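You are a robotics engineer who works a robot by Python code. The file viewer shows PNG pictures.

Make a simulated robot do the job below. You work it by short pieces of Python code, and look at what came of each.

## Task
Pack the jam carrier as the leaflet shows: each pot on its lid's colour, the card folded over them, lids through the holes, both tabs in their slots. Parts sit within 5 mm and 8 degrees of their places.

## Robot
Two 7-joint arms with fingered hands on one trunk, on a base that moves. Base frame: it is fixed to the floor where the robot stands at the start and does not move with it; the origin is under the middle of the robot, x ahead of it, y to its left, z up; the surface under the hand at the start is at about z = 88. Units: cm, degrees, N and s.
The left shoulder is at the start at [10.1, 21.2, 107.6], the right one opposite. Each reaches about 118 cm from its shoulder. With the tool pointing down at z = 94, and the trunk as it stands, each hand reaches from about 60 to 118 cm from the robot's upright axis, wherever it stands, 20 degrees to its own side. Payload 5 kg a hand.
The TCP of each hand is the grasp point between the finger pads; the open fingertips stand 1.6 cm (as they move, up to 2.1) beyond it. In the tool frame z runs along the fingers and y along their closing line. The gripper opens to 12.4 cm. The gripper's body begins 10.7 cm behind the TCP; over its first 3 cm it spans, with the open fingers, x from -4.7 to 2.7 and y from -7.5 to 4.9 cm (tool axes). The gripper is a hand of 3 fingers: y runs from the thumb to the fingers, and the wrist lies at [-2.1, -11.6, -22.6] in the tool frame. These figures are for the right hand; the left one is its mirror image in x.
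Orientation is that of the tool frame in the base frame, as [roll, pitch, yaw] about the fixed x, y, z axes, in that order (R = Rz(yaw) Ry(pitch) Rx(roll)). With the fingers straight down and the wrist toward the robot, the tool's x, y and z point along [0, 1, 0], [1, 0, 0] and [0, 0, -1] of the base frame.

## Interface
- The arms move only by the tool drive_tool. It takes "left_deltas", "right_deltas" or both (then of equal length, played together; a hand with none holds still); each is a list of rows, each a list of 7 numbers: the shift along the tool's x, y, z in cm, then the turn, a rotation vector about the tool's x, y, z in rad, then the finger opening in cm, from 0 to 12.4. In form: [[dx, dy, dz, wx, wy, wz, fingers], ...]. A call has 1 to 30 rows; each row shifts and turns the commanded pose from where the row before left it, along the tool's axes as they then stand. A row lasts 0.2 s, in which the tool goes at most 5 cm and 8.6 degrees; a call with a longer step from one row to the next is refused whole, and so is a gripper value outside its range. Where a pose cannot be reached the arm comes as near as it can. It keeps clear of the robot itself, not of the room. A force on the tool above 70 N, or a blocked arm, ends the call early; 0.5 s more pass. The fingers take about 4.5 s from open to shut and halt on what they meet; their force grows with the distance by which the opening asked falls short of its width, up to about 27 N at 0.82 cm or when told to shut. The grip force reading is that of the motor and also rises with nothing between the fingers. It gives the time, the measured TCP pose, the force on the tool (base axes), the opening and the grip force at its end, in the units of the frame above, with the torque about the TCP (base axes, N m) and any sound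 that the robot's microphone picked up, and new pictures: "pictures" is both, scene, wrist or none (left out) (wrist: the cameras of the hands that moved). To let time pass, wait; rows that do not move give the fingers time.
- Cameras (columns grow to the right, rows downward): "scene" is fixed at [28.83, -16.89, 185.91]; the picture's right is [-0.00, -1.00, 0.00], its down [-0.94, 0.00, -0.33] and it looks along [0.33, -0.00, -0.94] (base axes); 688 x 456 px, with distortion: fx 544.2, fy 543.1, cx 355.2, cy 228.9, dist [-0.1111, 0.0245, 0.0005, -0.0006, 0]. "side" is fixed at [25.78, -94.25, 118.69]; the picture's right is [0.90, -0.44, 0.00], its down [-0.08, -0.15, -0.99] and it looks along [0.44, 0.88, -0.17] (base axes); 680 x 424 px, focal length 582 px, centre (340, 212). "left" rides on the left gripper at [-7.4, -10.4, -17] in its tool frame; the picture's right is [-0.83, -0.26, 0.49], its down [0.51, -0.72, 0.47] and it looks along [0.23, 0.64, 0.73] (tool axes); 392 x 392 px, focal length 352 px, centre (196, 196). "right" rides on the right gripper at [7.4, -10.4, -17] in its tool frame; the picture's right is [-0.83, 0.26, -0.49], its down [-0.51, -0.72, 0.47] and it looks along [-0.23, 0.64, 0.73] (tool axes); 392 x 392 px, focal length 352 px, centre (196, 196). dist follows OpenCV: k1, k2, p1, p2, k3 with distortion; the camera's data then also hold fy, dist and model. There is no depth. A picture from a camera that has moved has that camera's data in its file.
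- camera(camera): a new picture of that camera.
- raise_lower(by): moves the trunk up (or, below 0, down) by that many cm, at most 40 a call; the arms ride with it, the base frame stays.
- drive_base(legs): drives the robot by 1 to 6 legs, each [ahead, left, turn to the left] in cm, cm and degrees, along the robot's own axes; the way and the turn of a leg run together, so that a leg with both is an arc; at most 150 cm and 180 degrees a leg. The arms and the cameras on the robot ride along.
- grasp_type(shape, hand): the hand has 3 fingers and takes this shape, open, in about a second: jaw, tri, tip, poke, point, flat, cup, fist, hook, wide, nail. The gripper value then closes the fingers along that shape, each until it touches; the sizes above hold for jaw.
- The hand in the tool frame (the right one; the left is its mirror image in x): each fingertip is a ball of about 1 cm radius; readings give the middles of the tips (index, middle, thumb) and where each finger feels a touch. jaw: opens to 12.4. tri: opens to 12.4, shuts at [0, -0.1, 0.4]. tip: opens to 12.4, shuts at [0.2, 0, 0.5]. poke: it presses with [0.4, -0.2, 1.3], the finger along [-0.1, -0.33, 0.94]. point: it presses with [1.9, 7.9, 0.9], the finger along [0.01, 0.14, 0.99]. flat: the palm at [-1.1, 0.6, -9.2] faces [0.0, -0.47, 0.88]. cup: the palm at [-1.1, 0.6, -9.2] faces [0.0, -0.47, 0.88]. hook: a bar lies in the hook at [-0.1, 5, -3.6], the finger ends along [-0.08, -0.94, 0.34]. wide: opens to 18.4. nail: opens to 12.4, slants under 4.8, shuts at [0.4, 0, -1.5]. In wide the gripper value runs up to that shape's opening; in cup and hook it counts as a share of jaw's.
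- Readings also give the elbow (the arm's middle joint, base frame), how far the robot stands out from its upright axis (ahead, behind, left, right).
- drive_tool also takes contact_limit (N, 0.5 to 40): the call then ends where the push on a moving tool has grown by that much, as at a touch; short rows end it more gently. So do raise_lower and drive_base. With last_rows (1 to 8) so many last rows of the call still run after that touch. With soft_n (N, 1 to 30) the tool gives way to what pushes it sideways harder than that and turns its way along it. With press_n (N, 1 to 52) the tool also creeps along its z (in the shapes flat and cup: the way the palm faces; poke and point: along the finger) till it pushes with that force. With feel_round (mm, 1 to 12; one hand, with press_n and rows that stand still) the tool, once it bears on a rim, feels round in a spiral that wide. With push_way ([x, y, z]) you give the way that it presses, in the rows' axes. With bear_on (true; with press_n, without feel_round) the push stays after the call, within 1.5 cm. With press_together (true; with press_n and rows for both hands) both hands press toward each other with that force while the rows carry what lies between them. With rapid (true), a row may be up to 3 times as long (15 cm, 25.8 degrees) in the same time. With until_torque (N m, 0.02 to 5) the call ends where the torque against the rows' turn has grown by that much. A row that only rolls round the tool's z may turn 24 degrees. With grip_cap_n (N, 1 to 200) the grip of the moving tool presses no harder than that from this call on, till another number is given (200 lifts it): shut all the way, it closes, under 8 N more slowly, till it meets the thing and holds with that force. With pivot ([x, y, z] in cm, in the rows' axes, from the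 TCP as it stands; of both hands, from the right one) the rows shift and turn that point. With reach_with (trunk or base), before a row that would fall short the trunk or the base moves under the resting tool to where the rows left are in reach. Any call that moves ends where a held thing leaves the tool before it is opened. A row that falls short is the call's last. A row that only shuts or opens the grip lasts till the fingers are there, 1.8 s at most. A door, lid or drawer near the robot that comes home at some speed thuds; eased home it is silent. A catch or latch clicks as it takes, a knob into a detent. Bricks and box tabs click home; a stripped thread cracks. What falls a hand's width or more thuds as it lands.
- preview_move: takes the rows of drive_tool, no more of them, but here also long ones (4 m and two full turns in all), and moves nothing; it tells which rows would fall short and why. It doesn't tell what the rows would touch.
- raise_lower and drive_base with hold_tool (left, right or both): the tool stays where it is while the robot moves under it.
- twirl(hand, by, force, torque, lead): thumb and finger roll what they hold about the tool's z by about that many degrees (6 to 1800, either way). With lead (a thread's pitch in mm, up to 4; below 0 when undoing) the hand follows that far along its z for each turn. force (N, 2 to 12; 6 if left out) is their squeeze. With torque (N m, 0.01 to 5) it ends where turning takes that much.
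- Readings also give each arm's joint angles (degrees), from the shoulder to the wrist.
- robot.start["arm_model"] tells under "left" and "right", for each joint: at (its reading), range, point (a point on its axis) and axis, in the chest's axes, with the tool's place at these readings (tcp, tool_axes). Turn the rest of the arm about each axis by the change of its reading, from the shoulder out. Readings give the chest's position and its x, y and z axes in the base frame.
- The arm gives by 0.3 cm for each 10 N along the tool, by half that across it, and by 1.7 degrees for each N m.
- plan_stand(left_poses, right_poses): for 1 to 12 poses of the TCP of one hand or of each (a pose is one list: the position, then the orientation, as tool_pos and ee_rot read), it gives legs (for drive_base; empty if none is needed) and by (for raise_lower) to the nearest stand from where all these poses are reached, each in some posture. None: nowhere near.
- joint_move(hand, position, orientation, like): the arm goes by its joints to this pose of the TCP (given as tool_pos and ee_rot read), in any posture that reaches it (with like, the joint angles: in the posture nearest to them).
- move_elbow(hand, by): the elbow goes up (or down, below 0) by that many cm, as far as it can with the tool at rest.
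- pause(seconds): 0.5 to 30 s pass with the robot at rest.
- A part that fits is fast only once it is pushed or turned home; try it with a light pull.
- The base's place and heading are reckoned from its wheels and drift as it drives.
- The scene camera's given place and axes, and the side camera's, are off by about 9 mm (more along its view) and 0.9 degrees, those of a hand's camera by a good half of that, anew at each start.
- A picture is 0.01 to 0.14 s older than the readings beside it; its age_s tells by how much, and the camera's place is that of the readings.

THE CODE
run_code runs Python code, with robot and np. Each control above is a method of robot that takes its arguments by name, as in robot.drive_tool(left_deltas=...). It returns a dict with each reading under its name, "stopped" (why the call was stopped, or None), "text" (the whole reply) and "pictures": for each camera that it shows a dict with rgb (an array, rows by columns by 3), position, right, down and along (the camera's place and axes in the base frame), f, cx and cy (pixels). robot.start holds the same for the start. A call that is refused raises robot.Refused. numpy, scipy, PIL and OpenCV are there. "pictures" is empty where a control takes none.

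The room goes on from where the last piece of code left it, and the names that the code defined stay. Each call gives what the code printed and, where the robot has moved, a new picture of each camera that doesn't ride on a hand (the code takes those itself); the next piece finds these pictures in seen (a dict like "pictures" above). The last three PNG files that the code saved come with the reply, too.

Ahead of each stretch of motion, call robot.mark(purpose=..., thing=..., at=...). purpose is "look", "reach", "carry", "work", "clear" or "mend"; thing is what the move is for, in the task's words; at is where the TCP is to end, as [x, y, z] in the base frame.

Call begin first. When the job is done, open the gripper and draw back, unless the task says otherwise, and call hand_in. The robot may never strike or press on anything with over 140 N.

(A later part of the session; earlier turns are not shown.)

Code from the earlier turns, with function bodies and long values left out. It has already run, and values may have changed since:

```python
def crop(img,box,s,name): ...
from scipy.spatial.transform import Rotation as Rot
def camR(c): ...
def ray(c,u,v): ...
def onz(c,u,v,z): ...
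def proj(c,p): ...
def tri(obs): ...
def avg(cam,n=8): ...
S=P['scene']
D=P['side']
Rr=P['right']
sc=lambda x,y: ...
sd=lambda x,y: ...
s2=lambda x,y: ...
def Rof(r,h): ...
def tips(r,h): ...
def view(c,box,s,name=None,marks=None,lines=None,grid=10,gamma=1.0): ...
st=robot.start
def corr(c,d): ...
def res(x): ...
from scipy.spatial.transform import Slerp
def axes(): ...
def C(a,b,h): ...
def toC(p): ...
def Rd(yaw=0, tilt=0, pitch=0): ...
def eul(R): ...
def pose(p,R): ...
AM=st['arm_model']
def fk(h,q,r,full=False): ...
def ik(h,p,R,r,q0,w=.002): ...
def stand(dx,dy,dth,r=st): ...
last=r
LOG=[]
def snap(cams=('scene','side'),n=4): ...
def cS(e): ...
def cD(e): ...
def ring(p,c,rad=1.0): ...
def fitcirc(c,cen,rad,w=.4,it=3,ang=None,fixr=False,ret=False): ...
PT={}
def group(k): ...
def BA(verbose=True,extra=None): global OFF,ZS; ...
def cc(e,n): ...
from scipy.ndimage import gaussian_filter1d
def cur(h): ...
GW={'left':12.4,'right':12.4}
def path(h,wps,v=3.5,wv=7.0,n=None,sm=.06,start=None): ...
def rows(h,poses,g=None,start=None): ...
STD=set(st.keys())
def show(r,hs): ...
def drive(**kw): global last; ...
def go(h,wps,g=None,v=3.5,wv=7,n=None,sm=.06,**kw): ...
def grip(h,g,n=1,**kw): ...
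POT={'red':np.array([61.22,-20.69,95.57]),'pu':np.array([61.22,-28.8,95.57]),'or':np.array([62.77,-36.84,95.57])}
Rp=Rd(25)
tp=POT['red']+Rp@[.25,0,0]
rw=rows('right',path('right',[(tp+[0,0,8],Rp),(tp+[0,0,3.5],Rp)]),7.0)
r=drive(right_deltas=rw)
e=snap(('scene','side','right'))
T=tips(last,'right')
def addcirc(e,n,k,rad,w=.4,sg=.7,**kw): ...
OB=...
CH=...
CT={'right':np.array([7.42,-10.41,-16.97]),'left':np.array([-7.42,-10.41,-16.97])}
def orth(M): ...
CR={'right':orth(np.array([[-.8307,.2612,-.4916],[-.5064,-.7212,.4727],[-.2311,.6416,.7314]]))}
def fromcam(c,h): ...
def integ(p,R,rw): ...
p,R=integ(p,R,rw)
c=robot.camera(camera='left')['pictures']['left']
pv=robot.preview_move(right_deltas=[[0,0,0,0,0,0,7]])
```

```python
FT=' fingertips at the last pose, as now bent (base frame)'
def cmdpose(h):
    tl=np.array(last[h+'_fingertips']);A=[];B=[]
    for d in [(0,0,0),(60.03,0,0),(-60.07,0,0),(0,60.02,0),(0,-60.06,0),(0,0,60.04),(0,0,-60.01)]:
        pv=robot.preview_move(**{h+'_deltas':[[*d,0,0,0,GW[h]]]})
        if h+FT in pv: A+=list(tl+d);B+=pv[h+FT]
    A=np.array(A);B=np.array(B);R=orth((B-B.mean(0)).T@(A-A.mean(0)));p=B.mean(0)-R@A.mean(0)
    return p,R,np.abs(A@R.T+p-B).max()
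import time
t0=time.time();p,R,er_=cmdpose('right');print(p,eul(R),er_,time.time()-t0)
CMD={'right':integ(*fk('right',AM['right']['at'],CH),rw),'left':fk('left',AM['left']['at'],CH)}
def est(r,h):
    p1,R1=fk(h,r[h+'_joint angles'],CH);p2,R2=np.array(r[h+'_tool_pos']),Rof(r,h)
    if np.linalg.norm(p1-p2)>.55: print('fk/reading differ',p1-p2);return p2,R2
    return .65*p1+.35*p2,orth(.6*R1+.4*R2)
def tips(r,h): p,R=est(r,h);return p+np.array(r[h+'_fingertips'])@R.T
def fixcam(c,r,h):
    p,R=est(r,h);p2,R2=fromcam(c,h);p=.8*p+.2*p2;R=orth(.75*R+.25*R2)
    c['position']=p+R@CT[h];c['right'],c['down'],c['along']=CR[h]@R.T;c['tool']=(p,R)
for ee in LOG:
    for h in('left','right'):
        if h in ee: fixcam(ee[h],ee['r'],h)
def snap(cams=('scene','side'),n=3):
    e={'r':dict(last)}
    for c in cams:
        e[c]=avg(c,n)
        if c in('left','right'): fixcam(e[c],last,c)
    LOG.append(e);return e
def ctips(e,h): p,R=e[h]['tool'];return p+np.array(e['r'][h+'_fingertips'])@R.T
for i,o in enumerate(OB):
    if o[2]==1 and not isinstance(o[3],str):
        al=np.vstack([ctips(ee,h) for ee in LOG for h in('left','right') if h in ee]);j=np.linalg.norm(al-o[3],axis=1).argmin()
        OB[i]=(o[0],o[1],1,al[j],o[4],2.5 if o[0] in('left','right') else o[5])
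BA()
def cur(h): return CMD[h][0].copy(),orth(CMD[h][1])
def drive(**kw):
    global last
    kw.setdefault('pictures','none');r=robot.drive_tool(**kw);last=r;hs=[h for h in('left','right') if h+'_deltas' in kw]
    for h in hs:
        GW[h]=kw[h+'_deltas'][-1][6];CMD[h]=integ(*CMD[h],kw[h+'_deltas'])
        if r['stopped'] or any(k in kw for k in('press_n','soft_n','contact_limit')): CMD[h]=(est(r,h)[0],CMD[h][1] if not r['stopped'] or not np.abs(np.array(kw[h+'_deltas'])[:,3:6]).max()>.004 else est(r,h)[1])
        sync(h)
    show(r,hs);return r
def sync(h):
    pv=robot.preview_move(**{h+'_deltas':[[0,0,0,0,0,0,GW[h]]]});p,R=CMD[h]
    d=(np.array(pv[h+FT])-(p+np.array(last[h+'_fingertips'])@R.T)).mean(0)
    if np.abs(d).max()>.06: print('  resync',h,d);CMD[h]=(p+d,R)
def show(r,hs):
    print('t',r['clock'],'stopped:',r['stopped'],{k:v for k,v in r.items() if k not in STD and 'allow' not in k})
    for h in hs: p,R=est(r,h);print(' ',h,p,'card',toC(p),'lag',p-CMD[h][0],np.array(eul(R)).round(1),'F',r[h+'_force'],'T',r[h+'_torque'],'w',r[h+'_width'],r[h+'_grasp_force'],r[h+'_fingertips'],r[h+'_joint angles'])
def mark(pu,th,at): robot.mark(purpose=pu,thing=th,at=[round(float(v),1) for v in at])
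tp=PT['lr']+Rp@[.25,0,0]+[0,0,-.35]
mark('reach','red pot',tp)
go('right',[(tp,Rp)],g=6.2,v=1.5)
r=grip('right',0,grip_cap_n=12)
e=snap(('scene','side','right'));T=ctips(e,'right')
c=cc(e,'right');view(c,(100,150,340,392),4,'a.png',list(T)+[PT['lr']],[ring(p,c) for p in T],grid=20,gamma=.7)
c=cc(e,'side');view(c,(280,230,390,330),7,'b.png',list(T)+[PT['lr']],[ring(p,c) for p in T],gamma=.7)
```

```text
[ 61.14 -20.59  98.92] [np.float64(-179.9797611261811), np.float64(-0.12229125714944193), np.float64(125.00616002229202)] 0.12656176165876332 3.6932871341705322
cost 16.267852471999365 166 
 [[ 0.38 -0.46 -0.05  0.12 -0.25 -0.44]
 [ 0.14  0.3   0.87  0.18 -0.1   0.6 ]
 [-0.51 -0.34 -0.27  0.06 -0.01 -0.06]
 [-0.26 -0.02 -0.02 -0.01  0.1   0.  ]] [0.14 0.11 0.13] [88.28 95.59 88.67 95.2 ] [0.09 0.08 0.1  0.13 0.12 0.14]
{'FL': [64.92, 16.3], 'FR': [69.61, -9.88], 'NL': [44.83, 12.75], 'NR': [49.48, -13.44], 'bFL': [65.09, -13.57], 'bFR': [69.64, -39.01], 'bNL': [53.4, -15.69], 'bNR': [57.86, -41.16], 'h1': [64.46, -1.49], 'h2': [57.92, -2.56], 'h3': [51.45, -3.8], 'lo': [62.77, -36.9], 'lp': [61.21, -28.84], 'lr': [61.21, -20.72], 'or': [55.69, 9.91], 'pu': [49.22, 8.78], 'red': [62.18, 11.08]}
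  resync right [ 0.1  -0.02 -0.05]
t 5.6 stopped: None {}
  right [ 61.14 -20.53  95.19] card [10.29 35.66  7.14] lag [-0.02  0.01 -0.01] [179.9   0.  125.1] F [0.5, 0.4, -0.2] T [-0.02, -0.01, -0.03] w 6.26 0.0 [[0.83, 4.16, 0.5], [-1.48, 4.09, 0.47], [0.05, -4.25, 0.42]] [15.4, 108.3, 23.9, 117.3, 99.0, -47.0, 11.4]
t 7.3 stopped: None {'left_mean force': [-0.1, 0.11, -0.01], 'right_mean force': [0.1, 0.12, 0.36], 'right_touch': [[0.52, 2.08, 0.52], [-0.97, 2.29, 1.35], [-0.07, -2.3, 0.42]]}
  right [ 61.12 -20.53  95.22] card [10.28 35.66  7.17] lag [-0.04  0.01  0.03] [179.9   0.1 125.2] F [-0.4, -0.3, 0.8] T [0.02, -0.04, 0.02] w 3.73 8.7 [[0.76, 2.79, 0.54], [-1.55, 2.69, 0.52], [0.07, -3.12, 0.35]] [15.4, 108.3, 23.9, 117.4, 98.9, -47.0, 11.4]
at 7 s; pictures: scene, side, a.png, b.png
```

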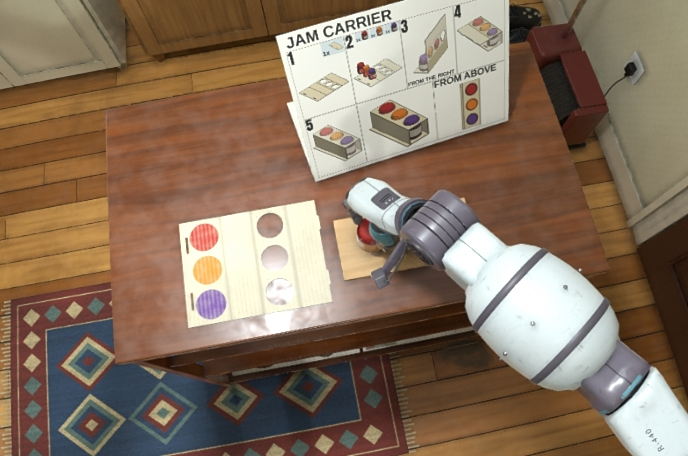

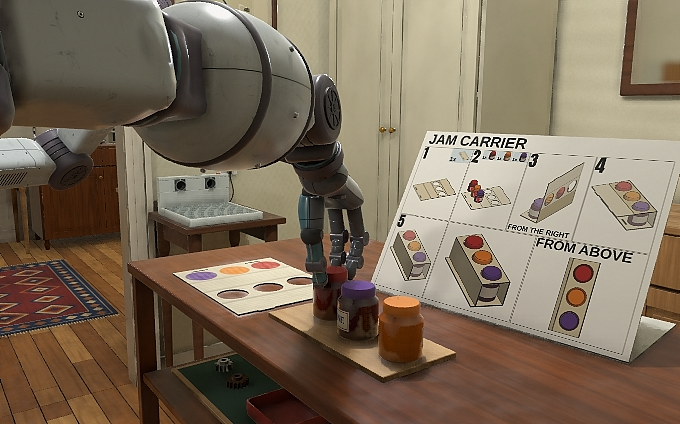

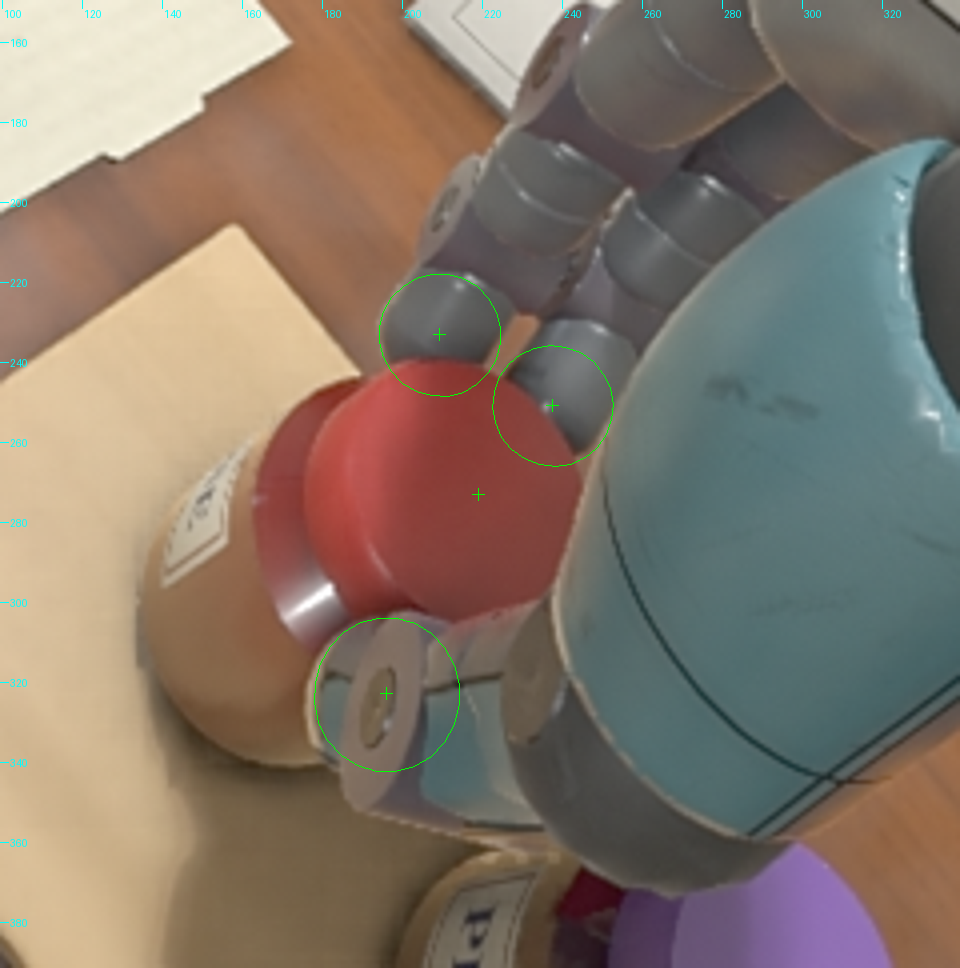

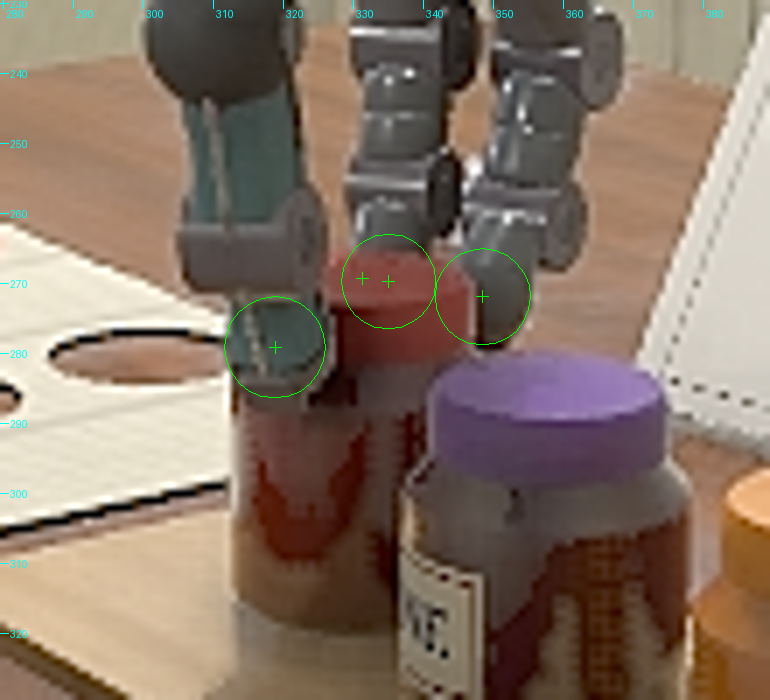

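```python
def lid_in_hand(e,zt=-.37):
    p,R=e['right']['tool'];c=cc(e,'right');ya=np.degrees(np.arctan2(R[1,1],R[0,1]))
    f=fitcirc(c,p+R@[-.2,-.1,zt],2.14,.3,ang=(ya-60,ya+140),fixr=True);return R.T@(f[0]-p),f
off,f=lid_in_hand(e);print(off,f)
Rq=Rd(62);p0=cur('right')[0]
tg=PT['red']-Rq@[off[0],off[1],0];tg[2]=p0[2]-.39
mark('carry','red pot',tg)
rw=rows('right',path('right',[(p0+[0,0,5],Rp),(tg+[0,0,5.5],Rq),(tg+[0,0,1.2],Rq)],v=3,sm=.05))
print(robot.preview_move(right_deltas=rw)['text'])
r=drive(right_deltas=rw)
def hc(p,rad): t=np.linspace(0,2*np.pi,49);return np.array(p)+rad*np.stack([np.cos(t),np.sin(t),0*t],1)
def lookpot(k):
    global e
    e=snap(('scene','side','right'));p,R=e['right']['tool'];off,f=lid_in_hand(e);print('lid in hand',off,f)
    top=p+R@off;L=[hc(PT[k],2.78),hc(top,2.14),hc(top-[0,0,6.7],2.62)]
    view(cc(e,'right'),(0,100,330,392),3.5,'a.png',[PT['FL'],PT['NL']],L,grid=20,gamma=.8)
    u,v=proj(cc(e,'side'),top)[0].astype(int);view(cc(e,'side'),(u-50,v-25,u+50,v+60),8,'b.png',None,L,gamma=.7)
lookpot('red')
```

```text
[-0.08 -0.11 -0.37] (array([ 61.1 , -20.65,  95.61]), np.float64(2.14), 36)
every row is in reach
right fingertips at the last pose, as now bent (base frame): [[62.2, 14.1, 95.6], [64.5, 13.3, 95.6], [61.1, 8.3, 95.7]]
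  resync right [-0.06  0.01  0.1 ]
t 11.6 stopped: None {'right_touch': [[0.41, 2.06, 0.46], [-1.12, 2.01, 0.83], [-0.1, -2.28, 0.45]]}
  right [62.03 11.19 96.13] card [16.71  4.58  8.08] lag [-0.05 -0.03  0.02] [-179.8    0.   161.8] F [-1.0, 0.8, -2.0] T [0.01, 0.04, -0.02] w 3.65 12.2 [[0.9, 2.78, 0.46], [-1.59, 2.57, 0.55], [0.0, -3.1, 0.31]] [-14.7, 139.9, 52.4, 106.1, 124.8, -37.4, -14.9]
lid in hand [-0.04 -0.14 -0.37] (array([62.04, 11.08, 96.51]), np.float64(2.14), 31)
at 12 s; pictures: scene, side, a.png, b.png
```

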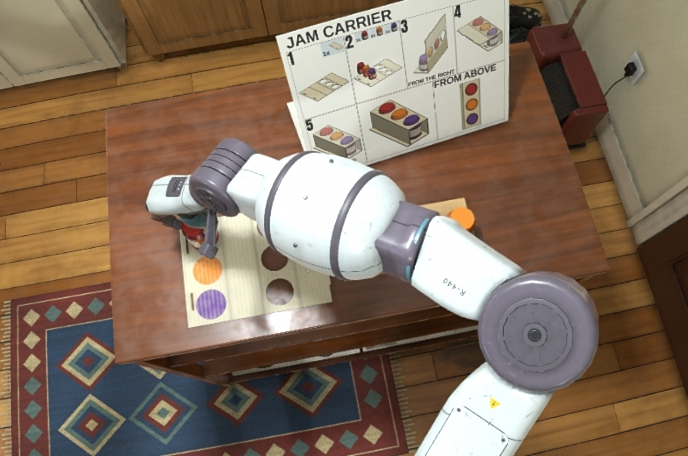

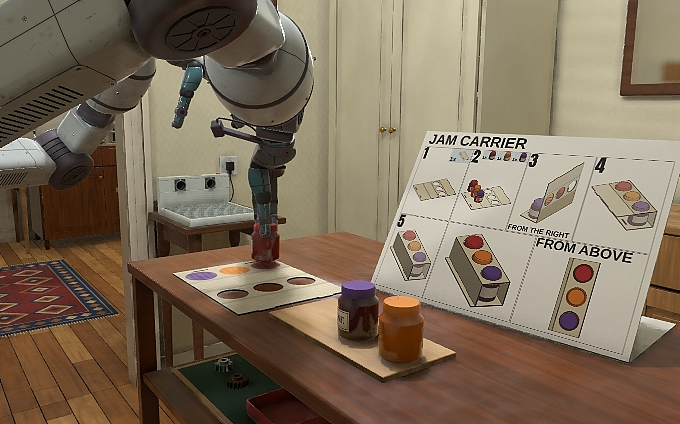

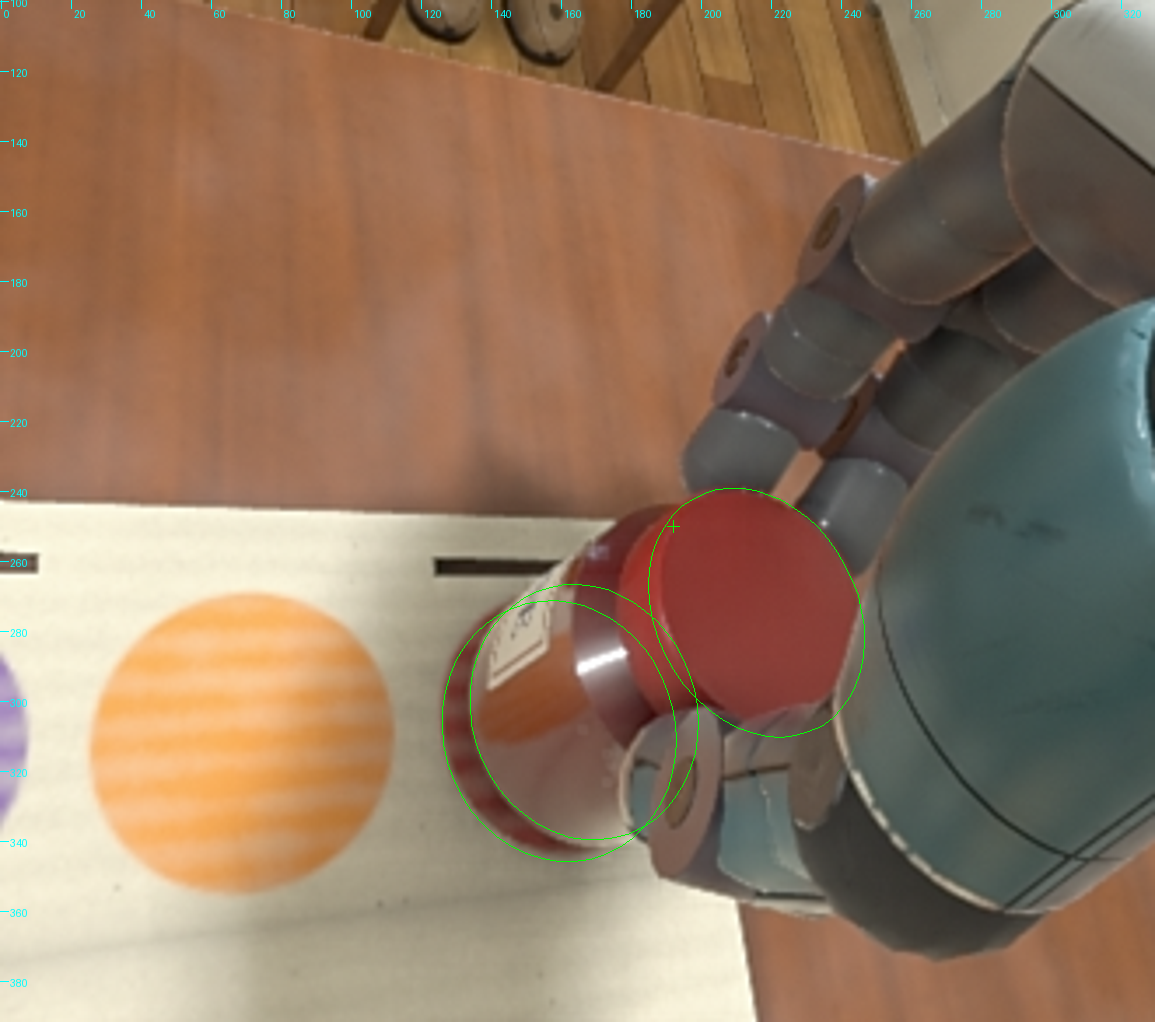

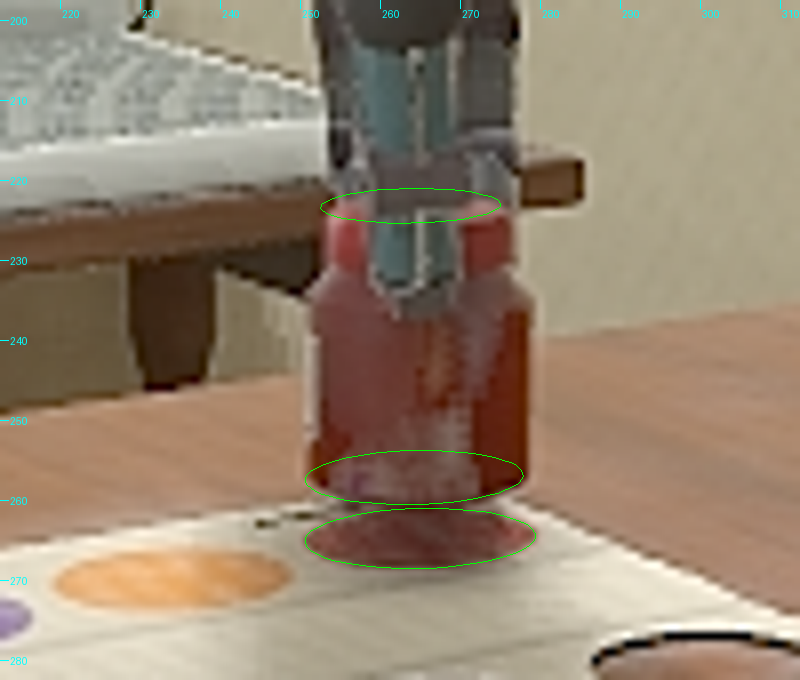

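```python
O=np.array([44.83,12.76,88.05])
p,R=cur('right');A,B,Z=axes()
r=go('right',[(p-.05*B+[0,0,-1.5],Rq)],v=.4,contact_limit=3)
```

```text
resync right [ 0.16 -0.12  0.03]
t 13.4 stopped: stopped in row 6 (right hand): the force on the tool changed by as much as was asked; the commanded pose now lies on the row's line, as far along as the tool got {'right_touch': [[0.53, 2.05, 0.43], [-1.13, 2.13, 0.99], [-0.09, -2.32, 0.45]], 'stopped in row 6 (right hand)': "the force on the tool changed by as much as was asked; the commanded pose now lies on the row's line, as far along as the tool got"}
  right [61.96 11.35 94.86] card [16.63  4.37  6.81] lag [-0.16  0.12 -0.03] [-179.8    0.   161.7] F [-0.6, 0.1, -2.0] T [0.01, 0.01, 0.02] w 3.72 12.2 [[0.9, 2.78, 0.46], [-1.46, 2.59, 0.49], [0.0, -3.1, 0.31]] [-15.4, 140.1, 51.8, 106.5, 123.9, -36.2, -14.4]
at 13 s; pictures: scene, side
```

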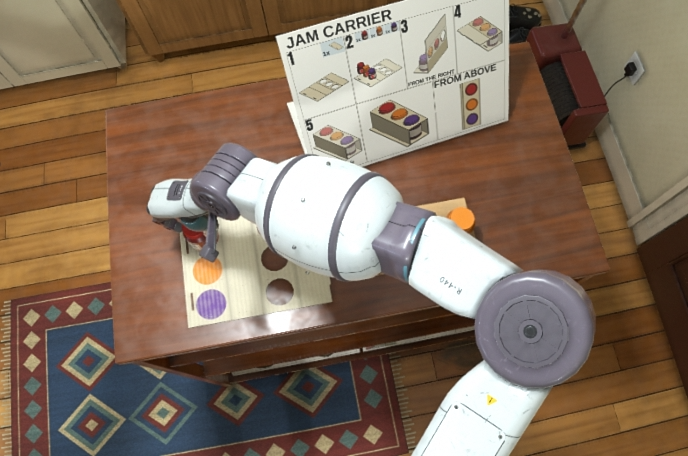

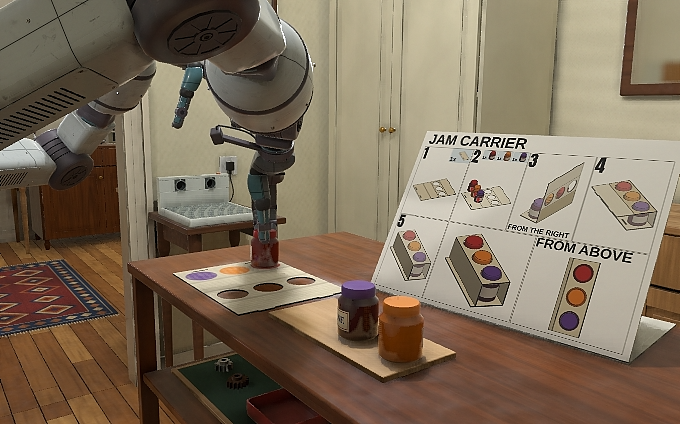

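```python
def lid_in_hand(e,zt=-.37):
    p,R=e['right']['tool'];c=cc(e,'right');ya=np.degrees(np.arctan2(R[1,1],R[0,1]))
    f=fitcirc(c,p+R@[-.2,-.12,zt],2.13,.22,it=1,ang=(ya-60,ya+140),fixr=True);return R.T@(f[0]-p),f
lookpot('red');view(cc(e,'right'),(100,220,260,370),7,'c.png',gamma=.8)
print(fitcirc(cc(e,'right'),PT['or'],2.78),PT['or'])
```

```text
lid in hand [-0.19 -0.14 -0.37] (array([62.12, 11.15, 95.23]), np.float64(2.13), 23)
(array([55.66, 10.02, 88.28]), np.float64(2.7848247916667974), 73) [55.69  9.91 88.28]
at 13 s; pictures: a.png, b.png, c.png
```

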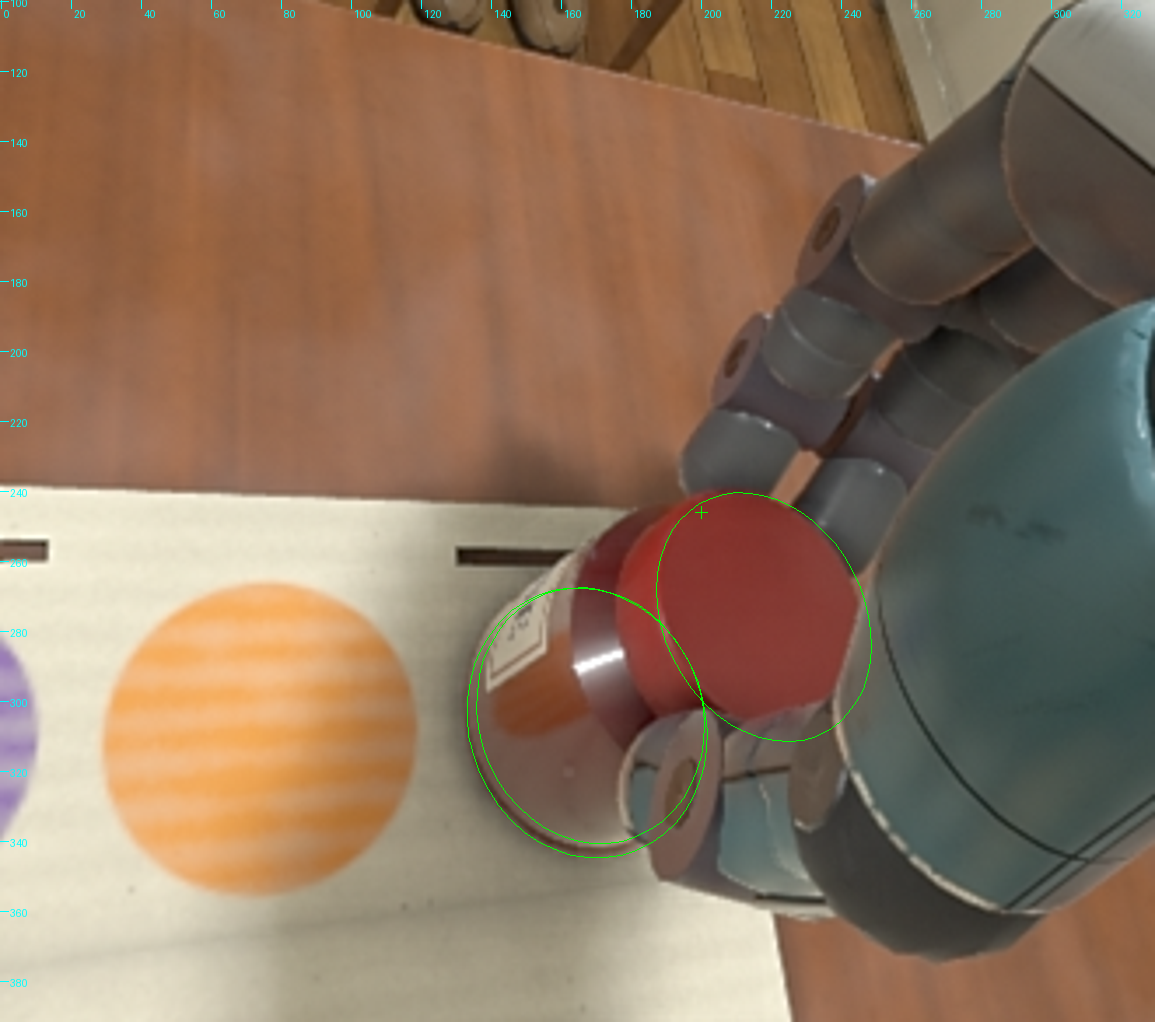

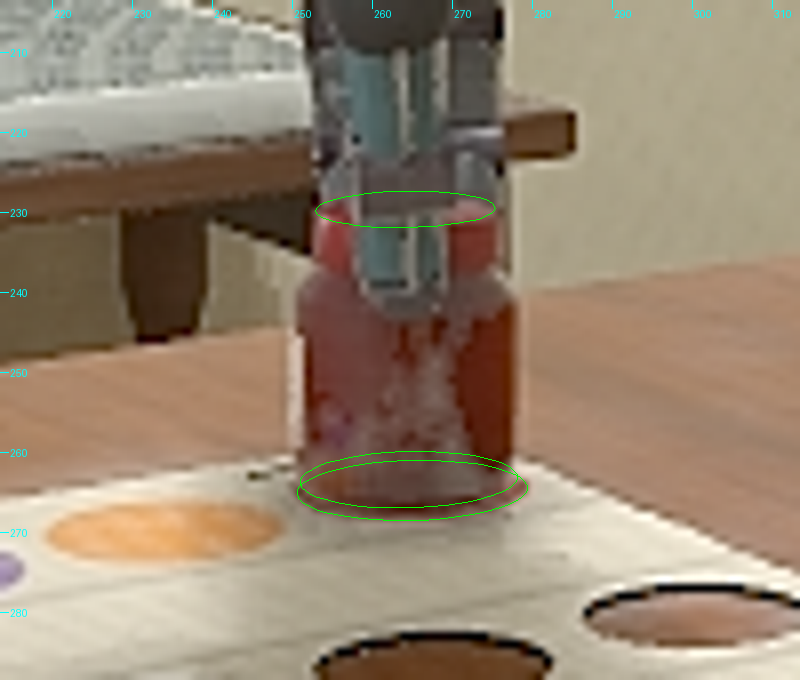

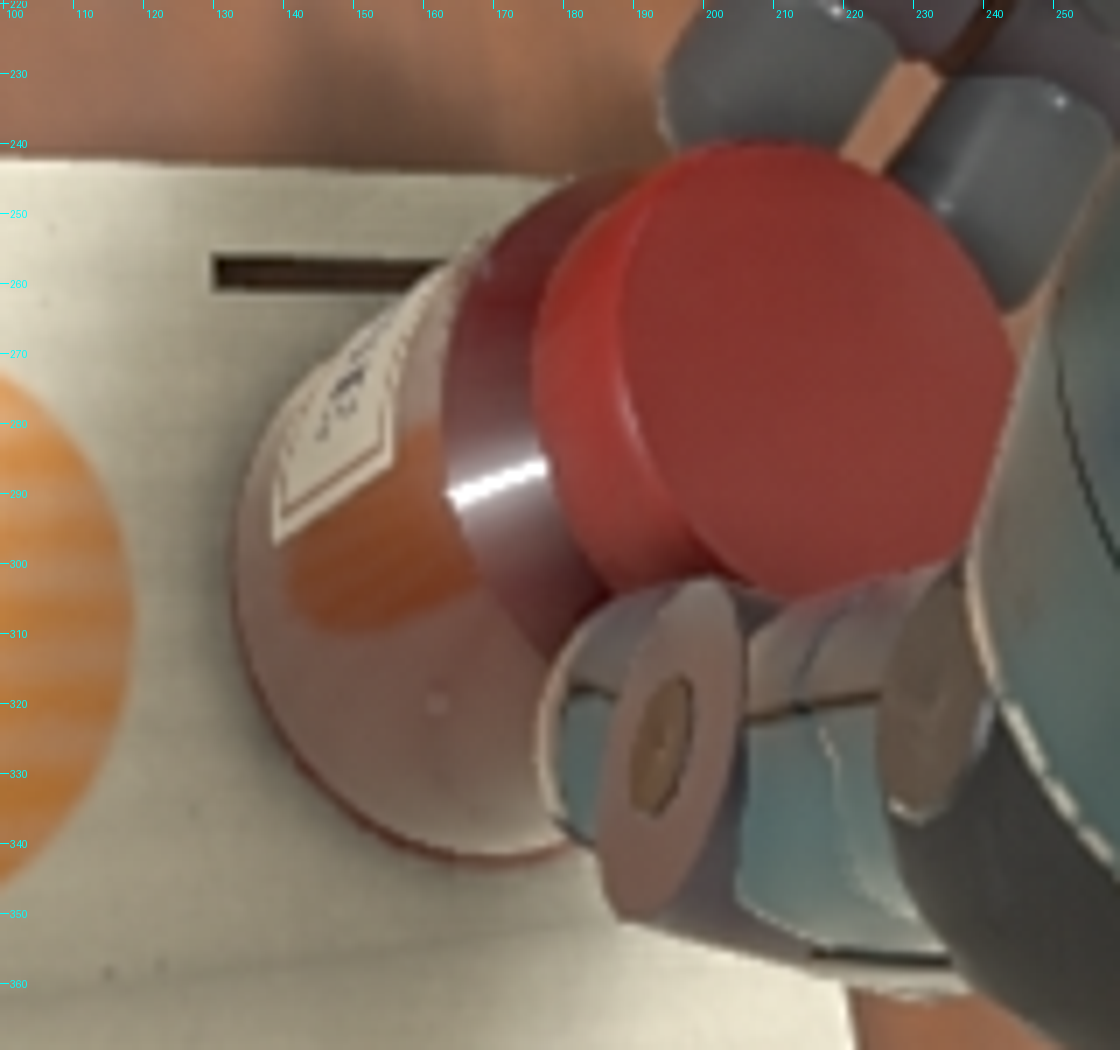

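```python
p,R=cur('right');mark('clear','red pot',p+[0,0,4])
drive(right_deltas=[[0,0,.08,0,0,0,0],[0,0,0,0,0,0,6.0]])
Rp=Rd(30);tp=PT['lo']+Rp@[.2,.1,0]+[0,0,-.37]
mark('reach','orange pot',tp)
go('right',[(p+[0,0,6],R),(tp+[0,0,6.5],Rp),(tp+[0,0,2.2],Rp)],v=3.4,sm=.035)
e=snap(('scene','side','right'));c=cc(e,'right');print(fitcirc(c,PT['lo'],2.14,.25),PT['lo'])
f=fitcirc(cc(e,'scene'),np.r_[PT['red'][:2],95.2],2.14,.25);print(f,PT['red'])
view(c,(0,100,330,392),3,'a.png',None,[hc(PT['lo'],2.14)],grid=20)
```

```text
resync right [-0.    0.04  0.08]
t 14.8 stopped: None {}
  right [61.97 11.34 94.85] card [16.63  4.39  6.8 ] lag [-0.15  0.07 -0.03] [-179.8    0.   161.8] F [0.6, 0.2, 0.1] T [-0.01, -0.01, 0.02] w 5.91 0.1 [[0.84, 3.89, 0.53], [-1.54, 3.91, 0.44], [0.03, -4.24, 0.29]] [-15.4, 140.1, 51.8, 106.5, 123.9, -36.2, -14.5]
  resync right [-0.06 -0.   -0.06]
t 19.8 stopped: None {}
  right [ 62.59 -36.67  97.41] card [ 8.86 51.77  9.36] lag [-0.07  0.02  0.04] [179.8  -0.  130. ] F [0.4, -0.6, -0.3] T [0.0, 0.01, 0.02] w 5.95 0.1 [[0.74, 3.9, 0.43], [-1.54, 3.91, 0.44], [-0.04, -4.05, 0.32]] [12.8, 92.2, 37.2, 102.7, 105.3, -66.7, -16.8]
(array([ 62.72, -36.81,  95.59]), np.float64(2.120901301689843), 51) [ 62.77 -36.9   95.59]
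(array([62.03, 10.96, 95.2 ]), np.float64(2.1277520082113446), 55) [62.18 11.08 88.28]
at 20 s; pictures: scene, side, a.png
```

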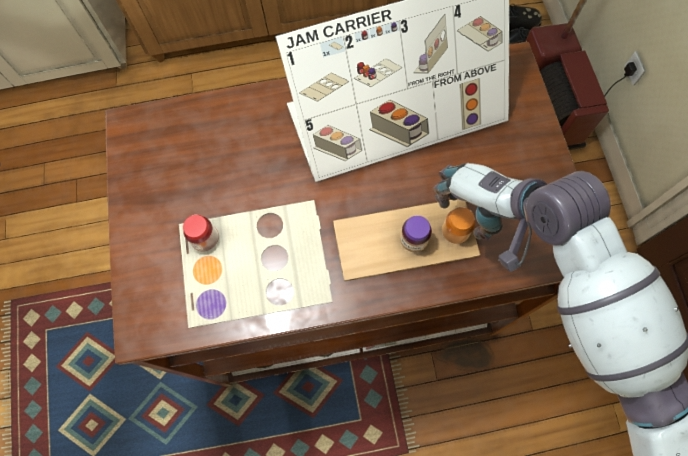

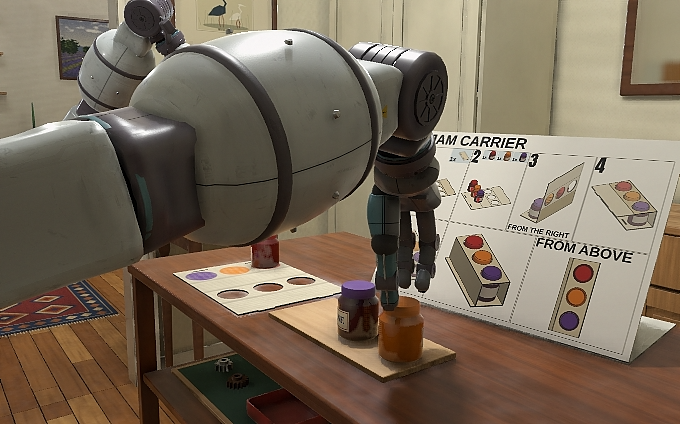

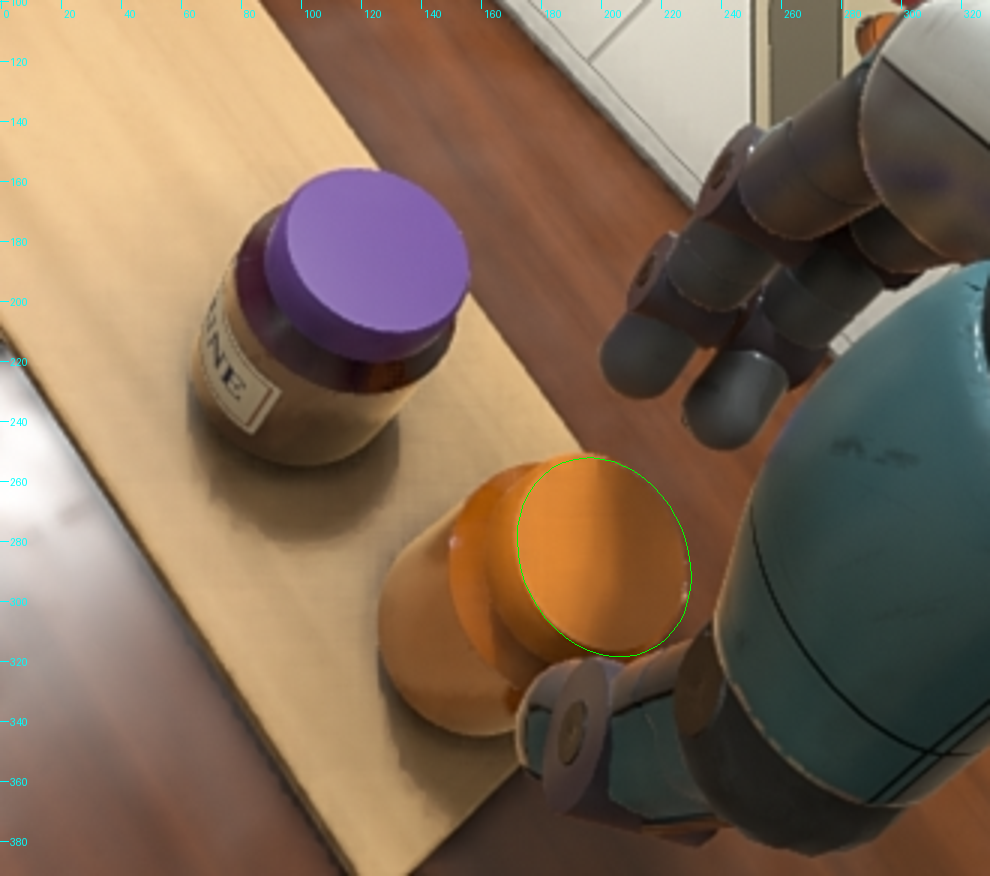

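```python
tp=tp+[-.03,.05,0.03]
go('right',[(tp,Rp)],v=1.2);grip('right',0,grip_cap_n=12)
assert 3.4<last['right_width']<4.3
p0=cur('right')[0];Rq=Rd(68)
tg=PT['or']-Rq@[-.17,-.17,0]+[.08,0,0];tg[2]=p0[2]-.39
mark('carry','orange pot',tg)
go('right',[(p0+[0,0,10],Rp),(p0+[-3,18,9.5],Rd(45)),(tg+[-.5,0,5.5],Rq),(tg+[0,0,1.0],Rq)],v=3.2,sm=.03)
lookpot('or');print(fitcirc(cc(e,'right'),PT['pu'],2.78),PT['pu'],PT['or'])
```

```text
t 21.0 stopped: None {}
  right [ 62.74 -36.63  95.3 ] card [ 9.02 51.76  7.25] lag [0.05 0.01 0.04] [179.7   0.  130. ] F [-0.2, 0.8, -0.4] T [0.03, 0.01, 0.01] w 5.95 0.1 [[0.74, 3.9, 0.43], [-1.54, 3.91, 0.44], [-0.04, -4.05, 0.32]] [11.9, 91.6, 36.0, 103.2, 104.4, -64.7, -17.1]
t 22.6 stopped: None {'left_mean force': [-0.12, -0.2, -0.14], 'right_mean force': [-0.06, 0.06, 0.09], 'right_touch': [[0.69, 2.06, 0.51], [-1.12, 1.99, 1.09], [-0.08, -2.36, 0.29]]}
  right [ 62.73 -36.65  95.27] card [ 9.   51.77  7.22] lag [ 0.04 -0.01  0.02] [179.7  -0.  130. ] F [0.9, -0.6, 0.1] T [-0.02, -0.05, -0.04] w 3.86 11.6 [[0.88, 2.53, 0.5], [-1.62, 2.67, 0.35], [0.0, -3.2, 0.36]] [11.9, 91.5, 36.0, 103.2, 104.4, -64.7, -17.1]
  resync right [ 0.07 -0.04  0.06]
t 28.2 stopped: None {'right_touch': [[0.62, 1.98, 0.44], [-1.24, 1.98, 0.66], [0.06, -2.3, 0.35]]}
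  right [55.63  9.91 95.92] card [10.14  4.69  7.87] lag [-0.08 -0.16 -0.01] [-180.    -0.   168.1] F [0.5, -0.2, -2.3] T [0.04, 0.0, -0.02] w 3.71 12.0 [[0.83, 2.72, 0.6], [-1.62, 2.67, 0.35], [-0.02, -3.09, 0.33]] [-12.0, 135.8, 51.9, 114.6, 125.0, -37.2, -17.8]
lid in hand [-0.17 -0.17 -0.37] (array([55.78,  9.71, 96.31]), np.float64(2.13), 34)
(array([49.19,  8.9 , 88.28]), np.float64(2.785645666290791), 73) [49.22  8.78 88.28] [55.69  9.91 88.28]
at 28 s; pictures: scene, side, a.png, b.png
```

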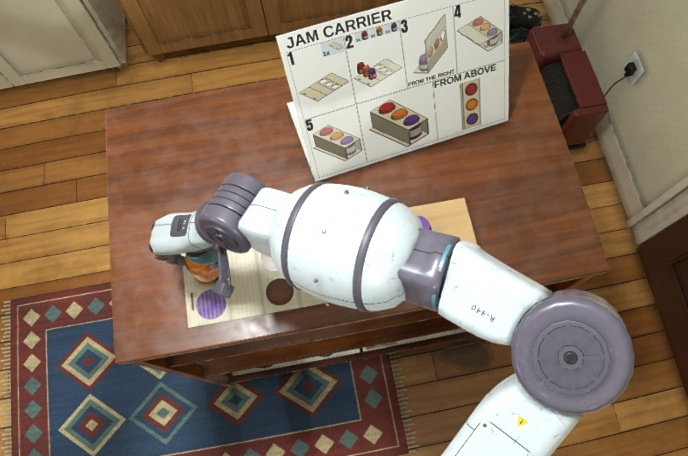

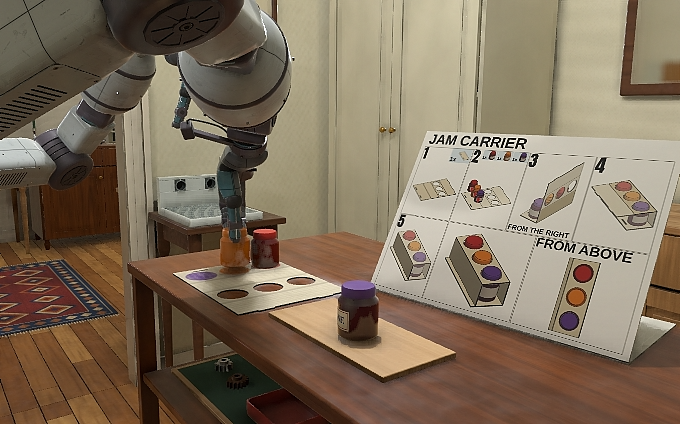

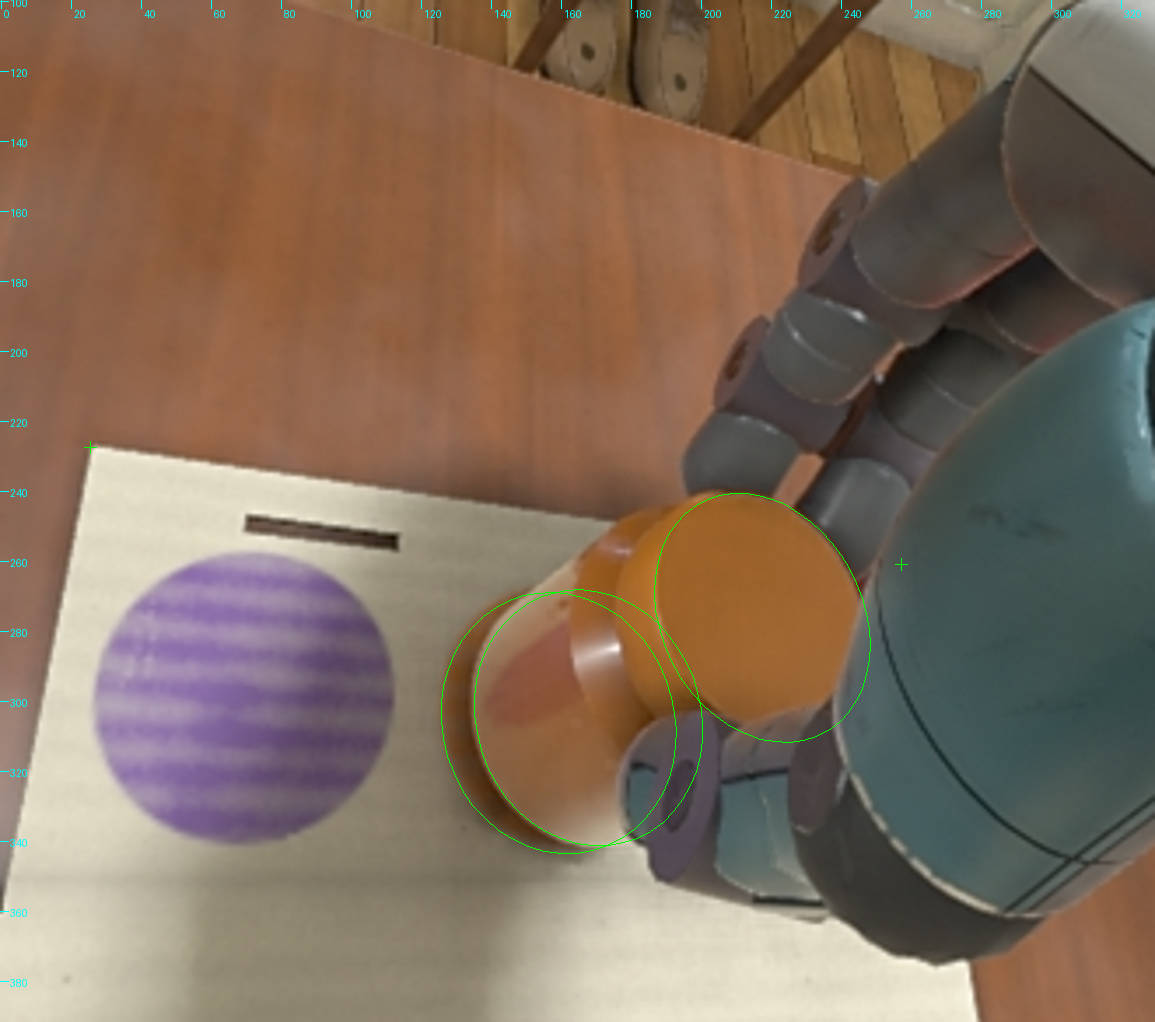

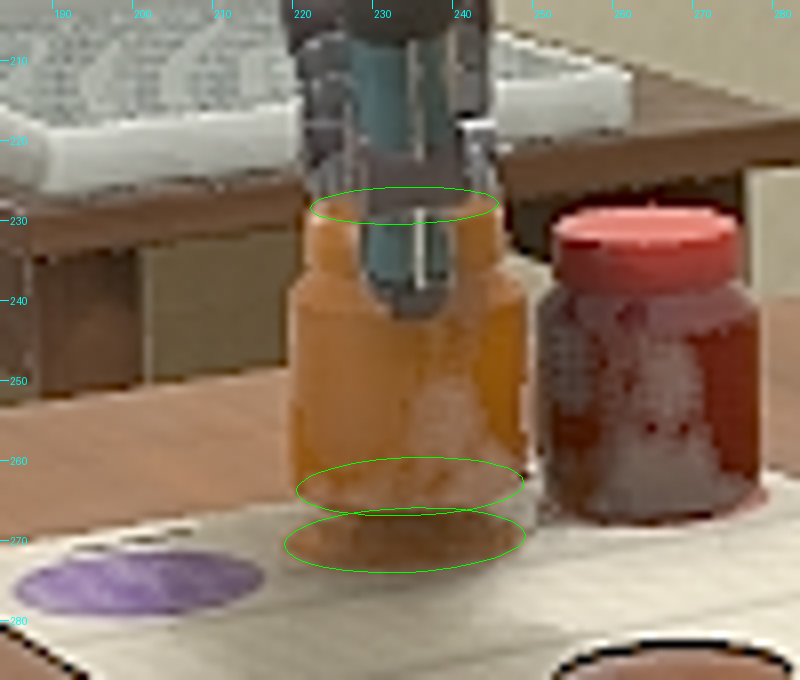

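```python
p,R=cur('right')
go('right',[(p+[-.08,.27,-.6],Rq),([p[0]-.08,p[1]+.27,94.83],Rq)],v=.35)
lookpot('or');print(fitcirc(cc(e,'right'),PT['pu'],2.78),PT['pu'],PT['or']);view(cc(e,'right'),(100,220,260,370),6,'a.png',gamma=.8)
```

```text
t 29.6 stopped: None {'right_touch': [[0.56, 2.07, 0.5], [-1.21, 2.08, 0.8], [-0.13, -2.41, 0.41]]}
  right [55.63 10.23 94.74] card [10.2   4.37  6.69] lag [ 0.   -0.11 -0.09] [-179.9   -0.   168. ] F [0.3, -0.3, -1.2] T [-0.02, -0.02, -0.02] w 3.64 11.8 [[0.8, 2.54, 0.47], [-1.62, 2.67, 0.35], [-0.02, -3.22, 0.37]] [-12.7, 136.4, 51.3, 114.8, 124.1, -35.9, -17.3]
lid in hand [-0.21 -0.21 -0.37] (array([55.83,  9.97, 95.15]), np.float64(2.13), 33)
(array([49.21,  8.89, 88.28]), np.float64(2.7856509431921705), 73) [49.22  8.78 88.28] [55.69  9.91 88.28]
at 30 s; pictures: scene, side, b.png, a.png
```

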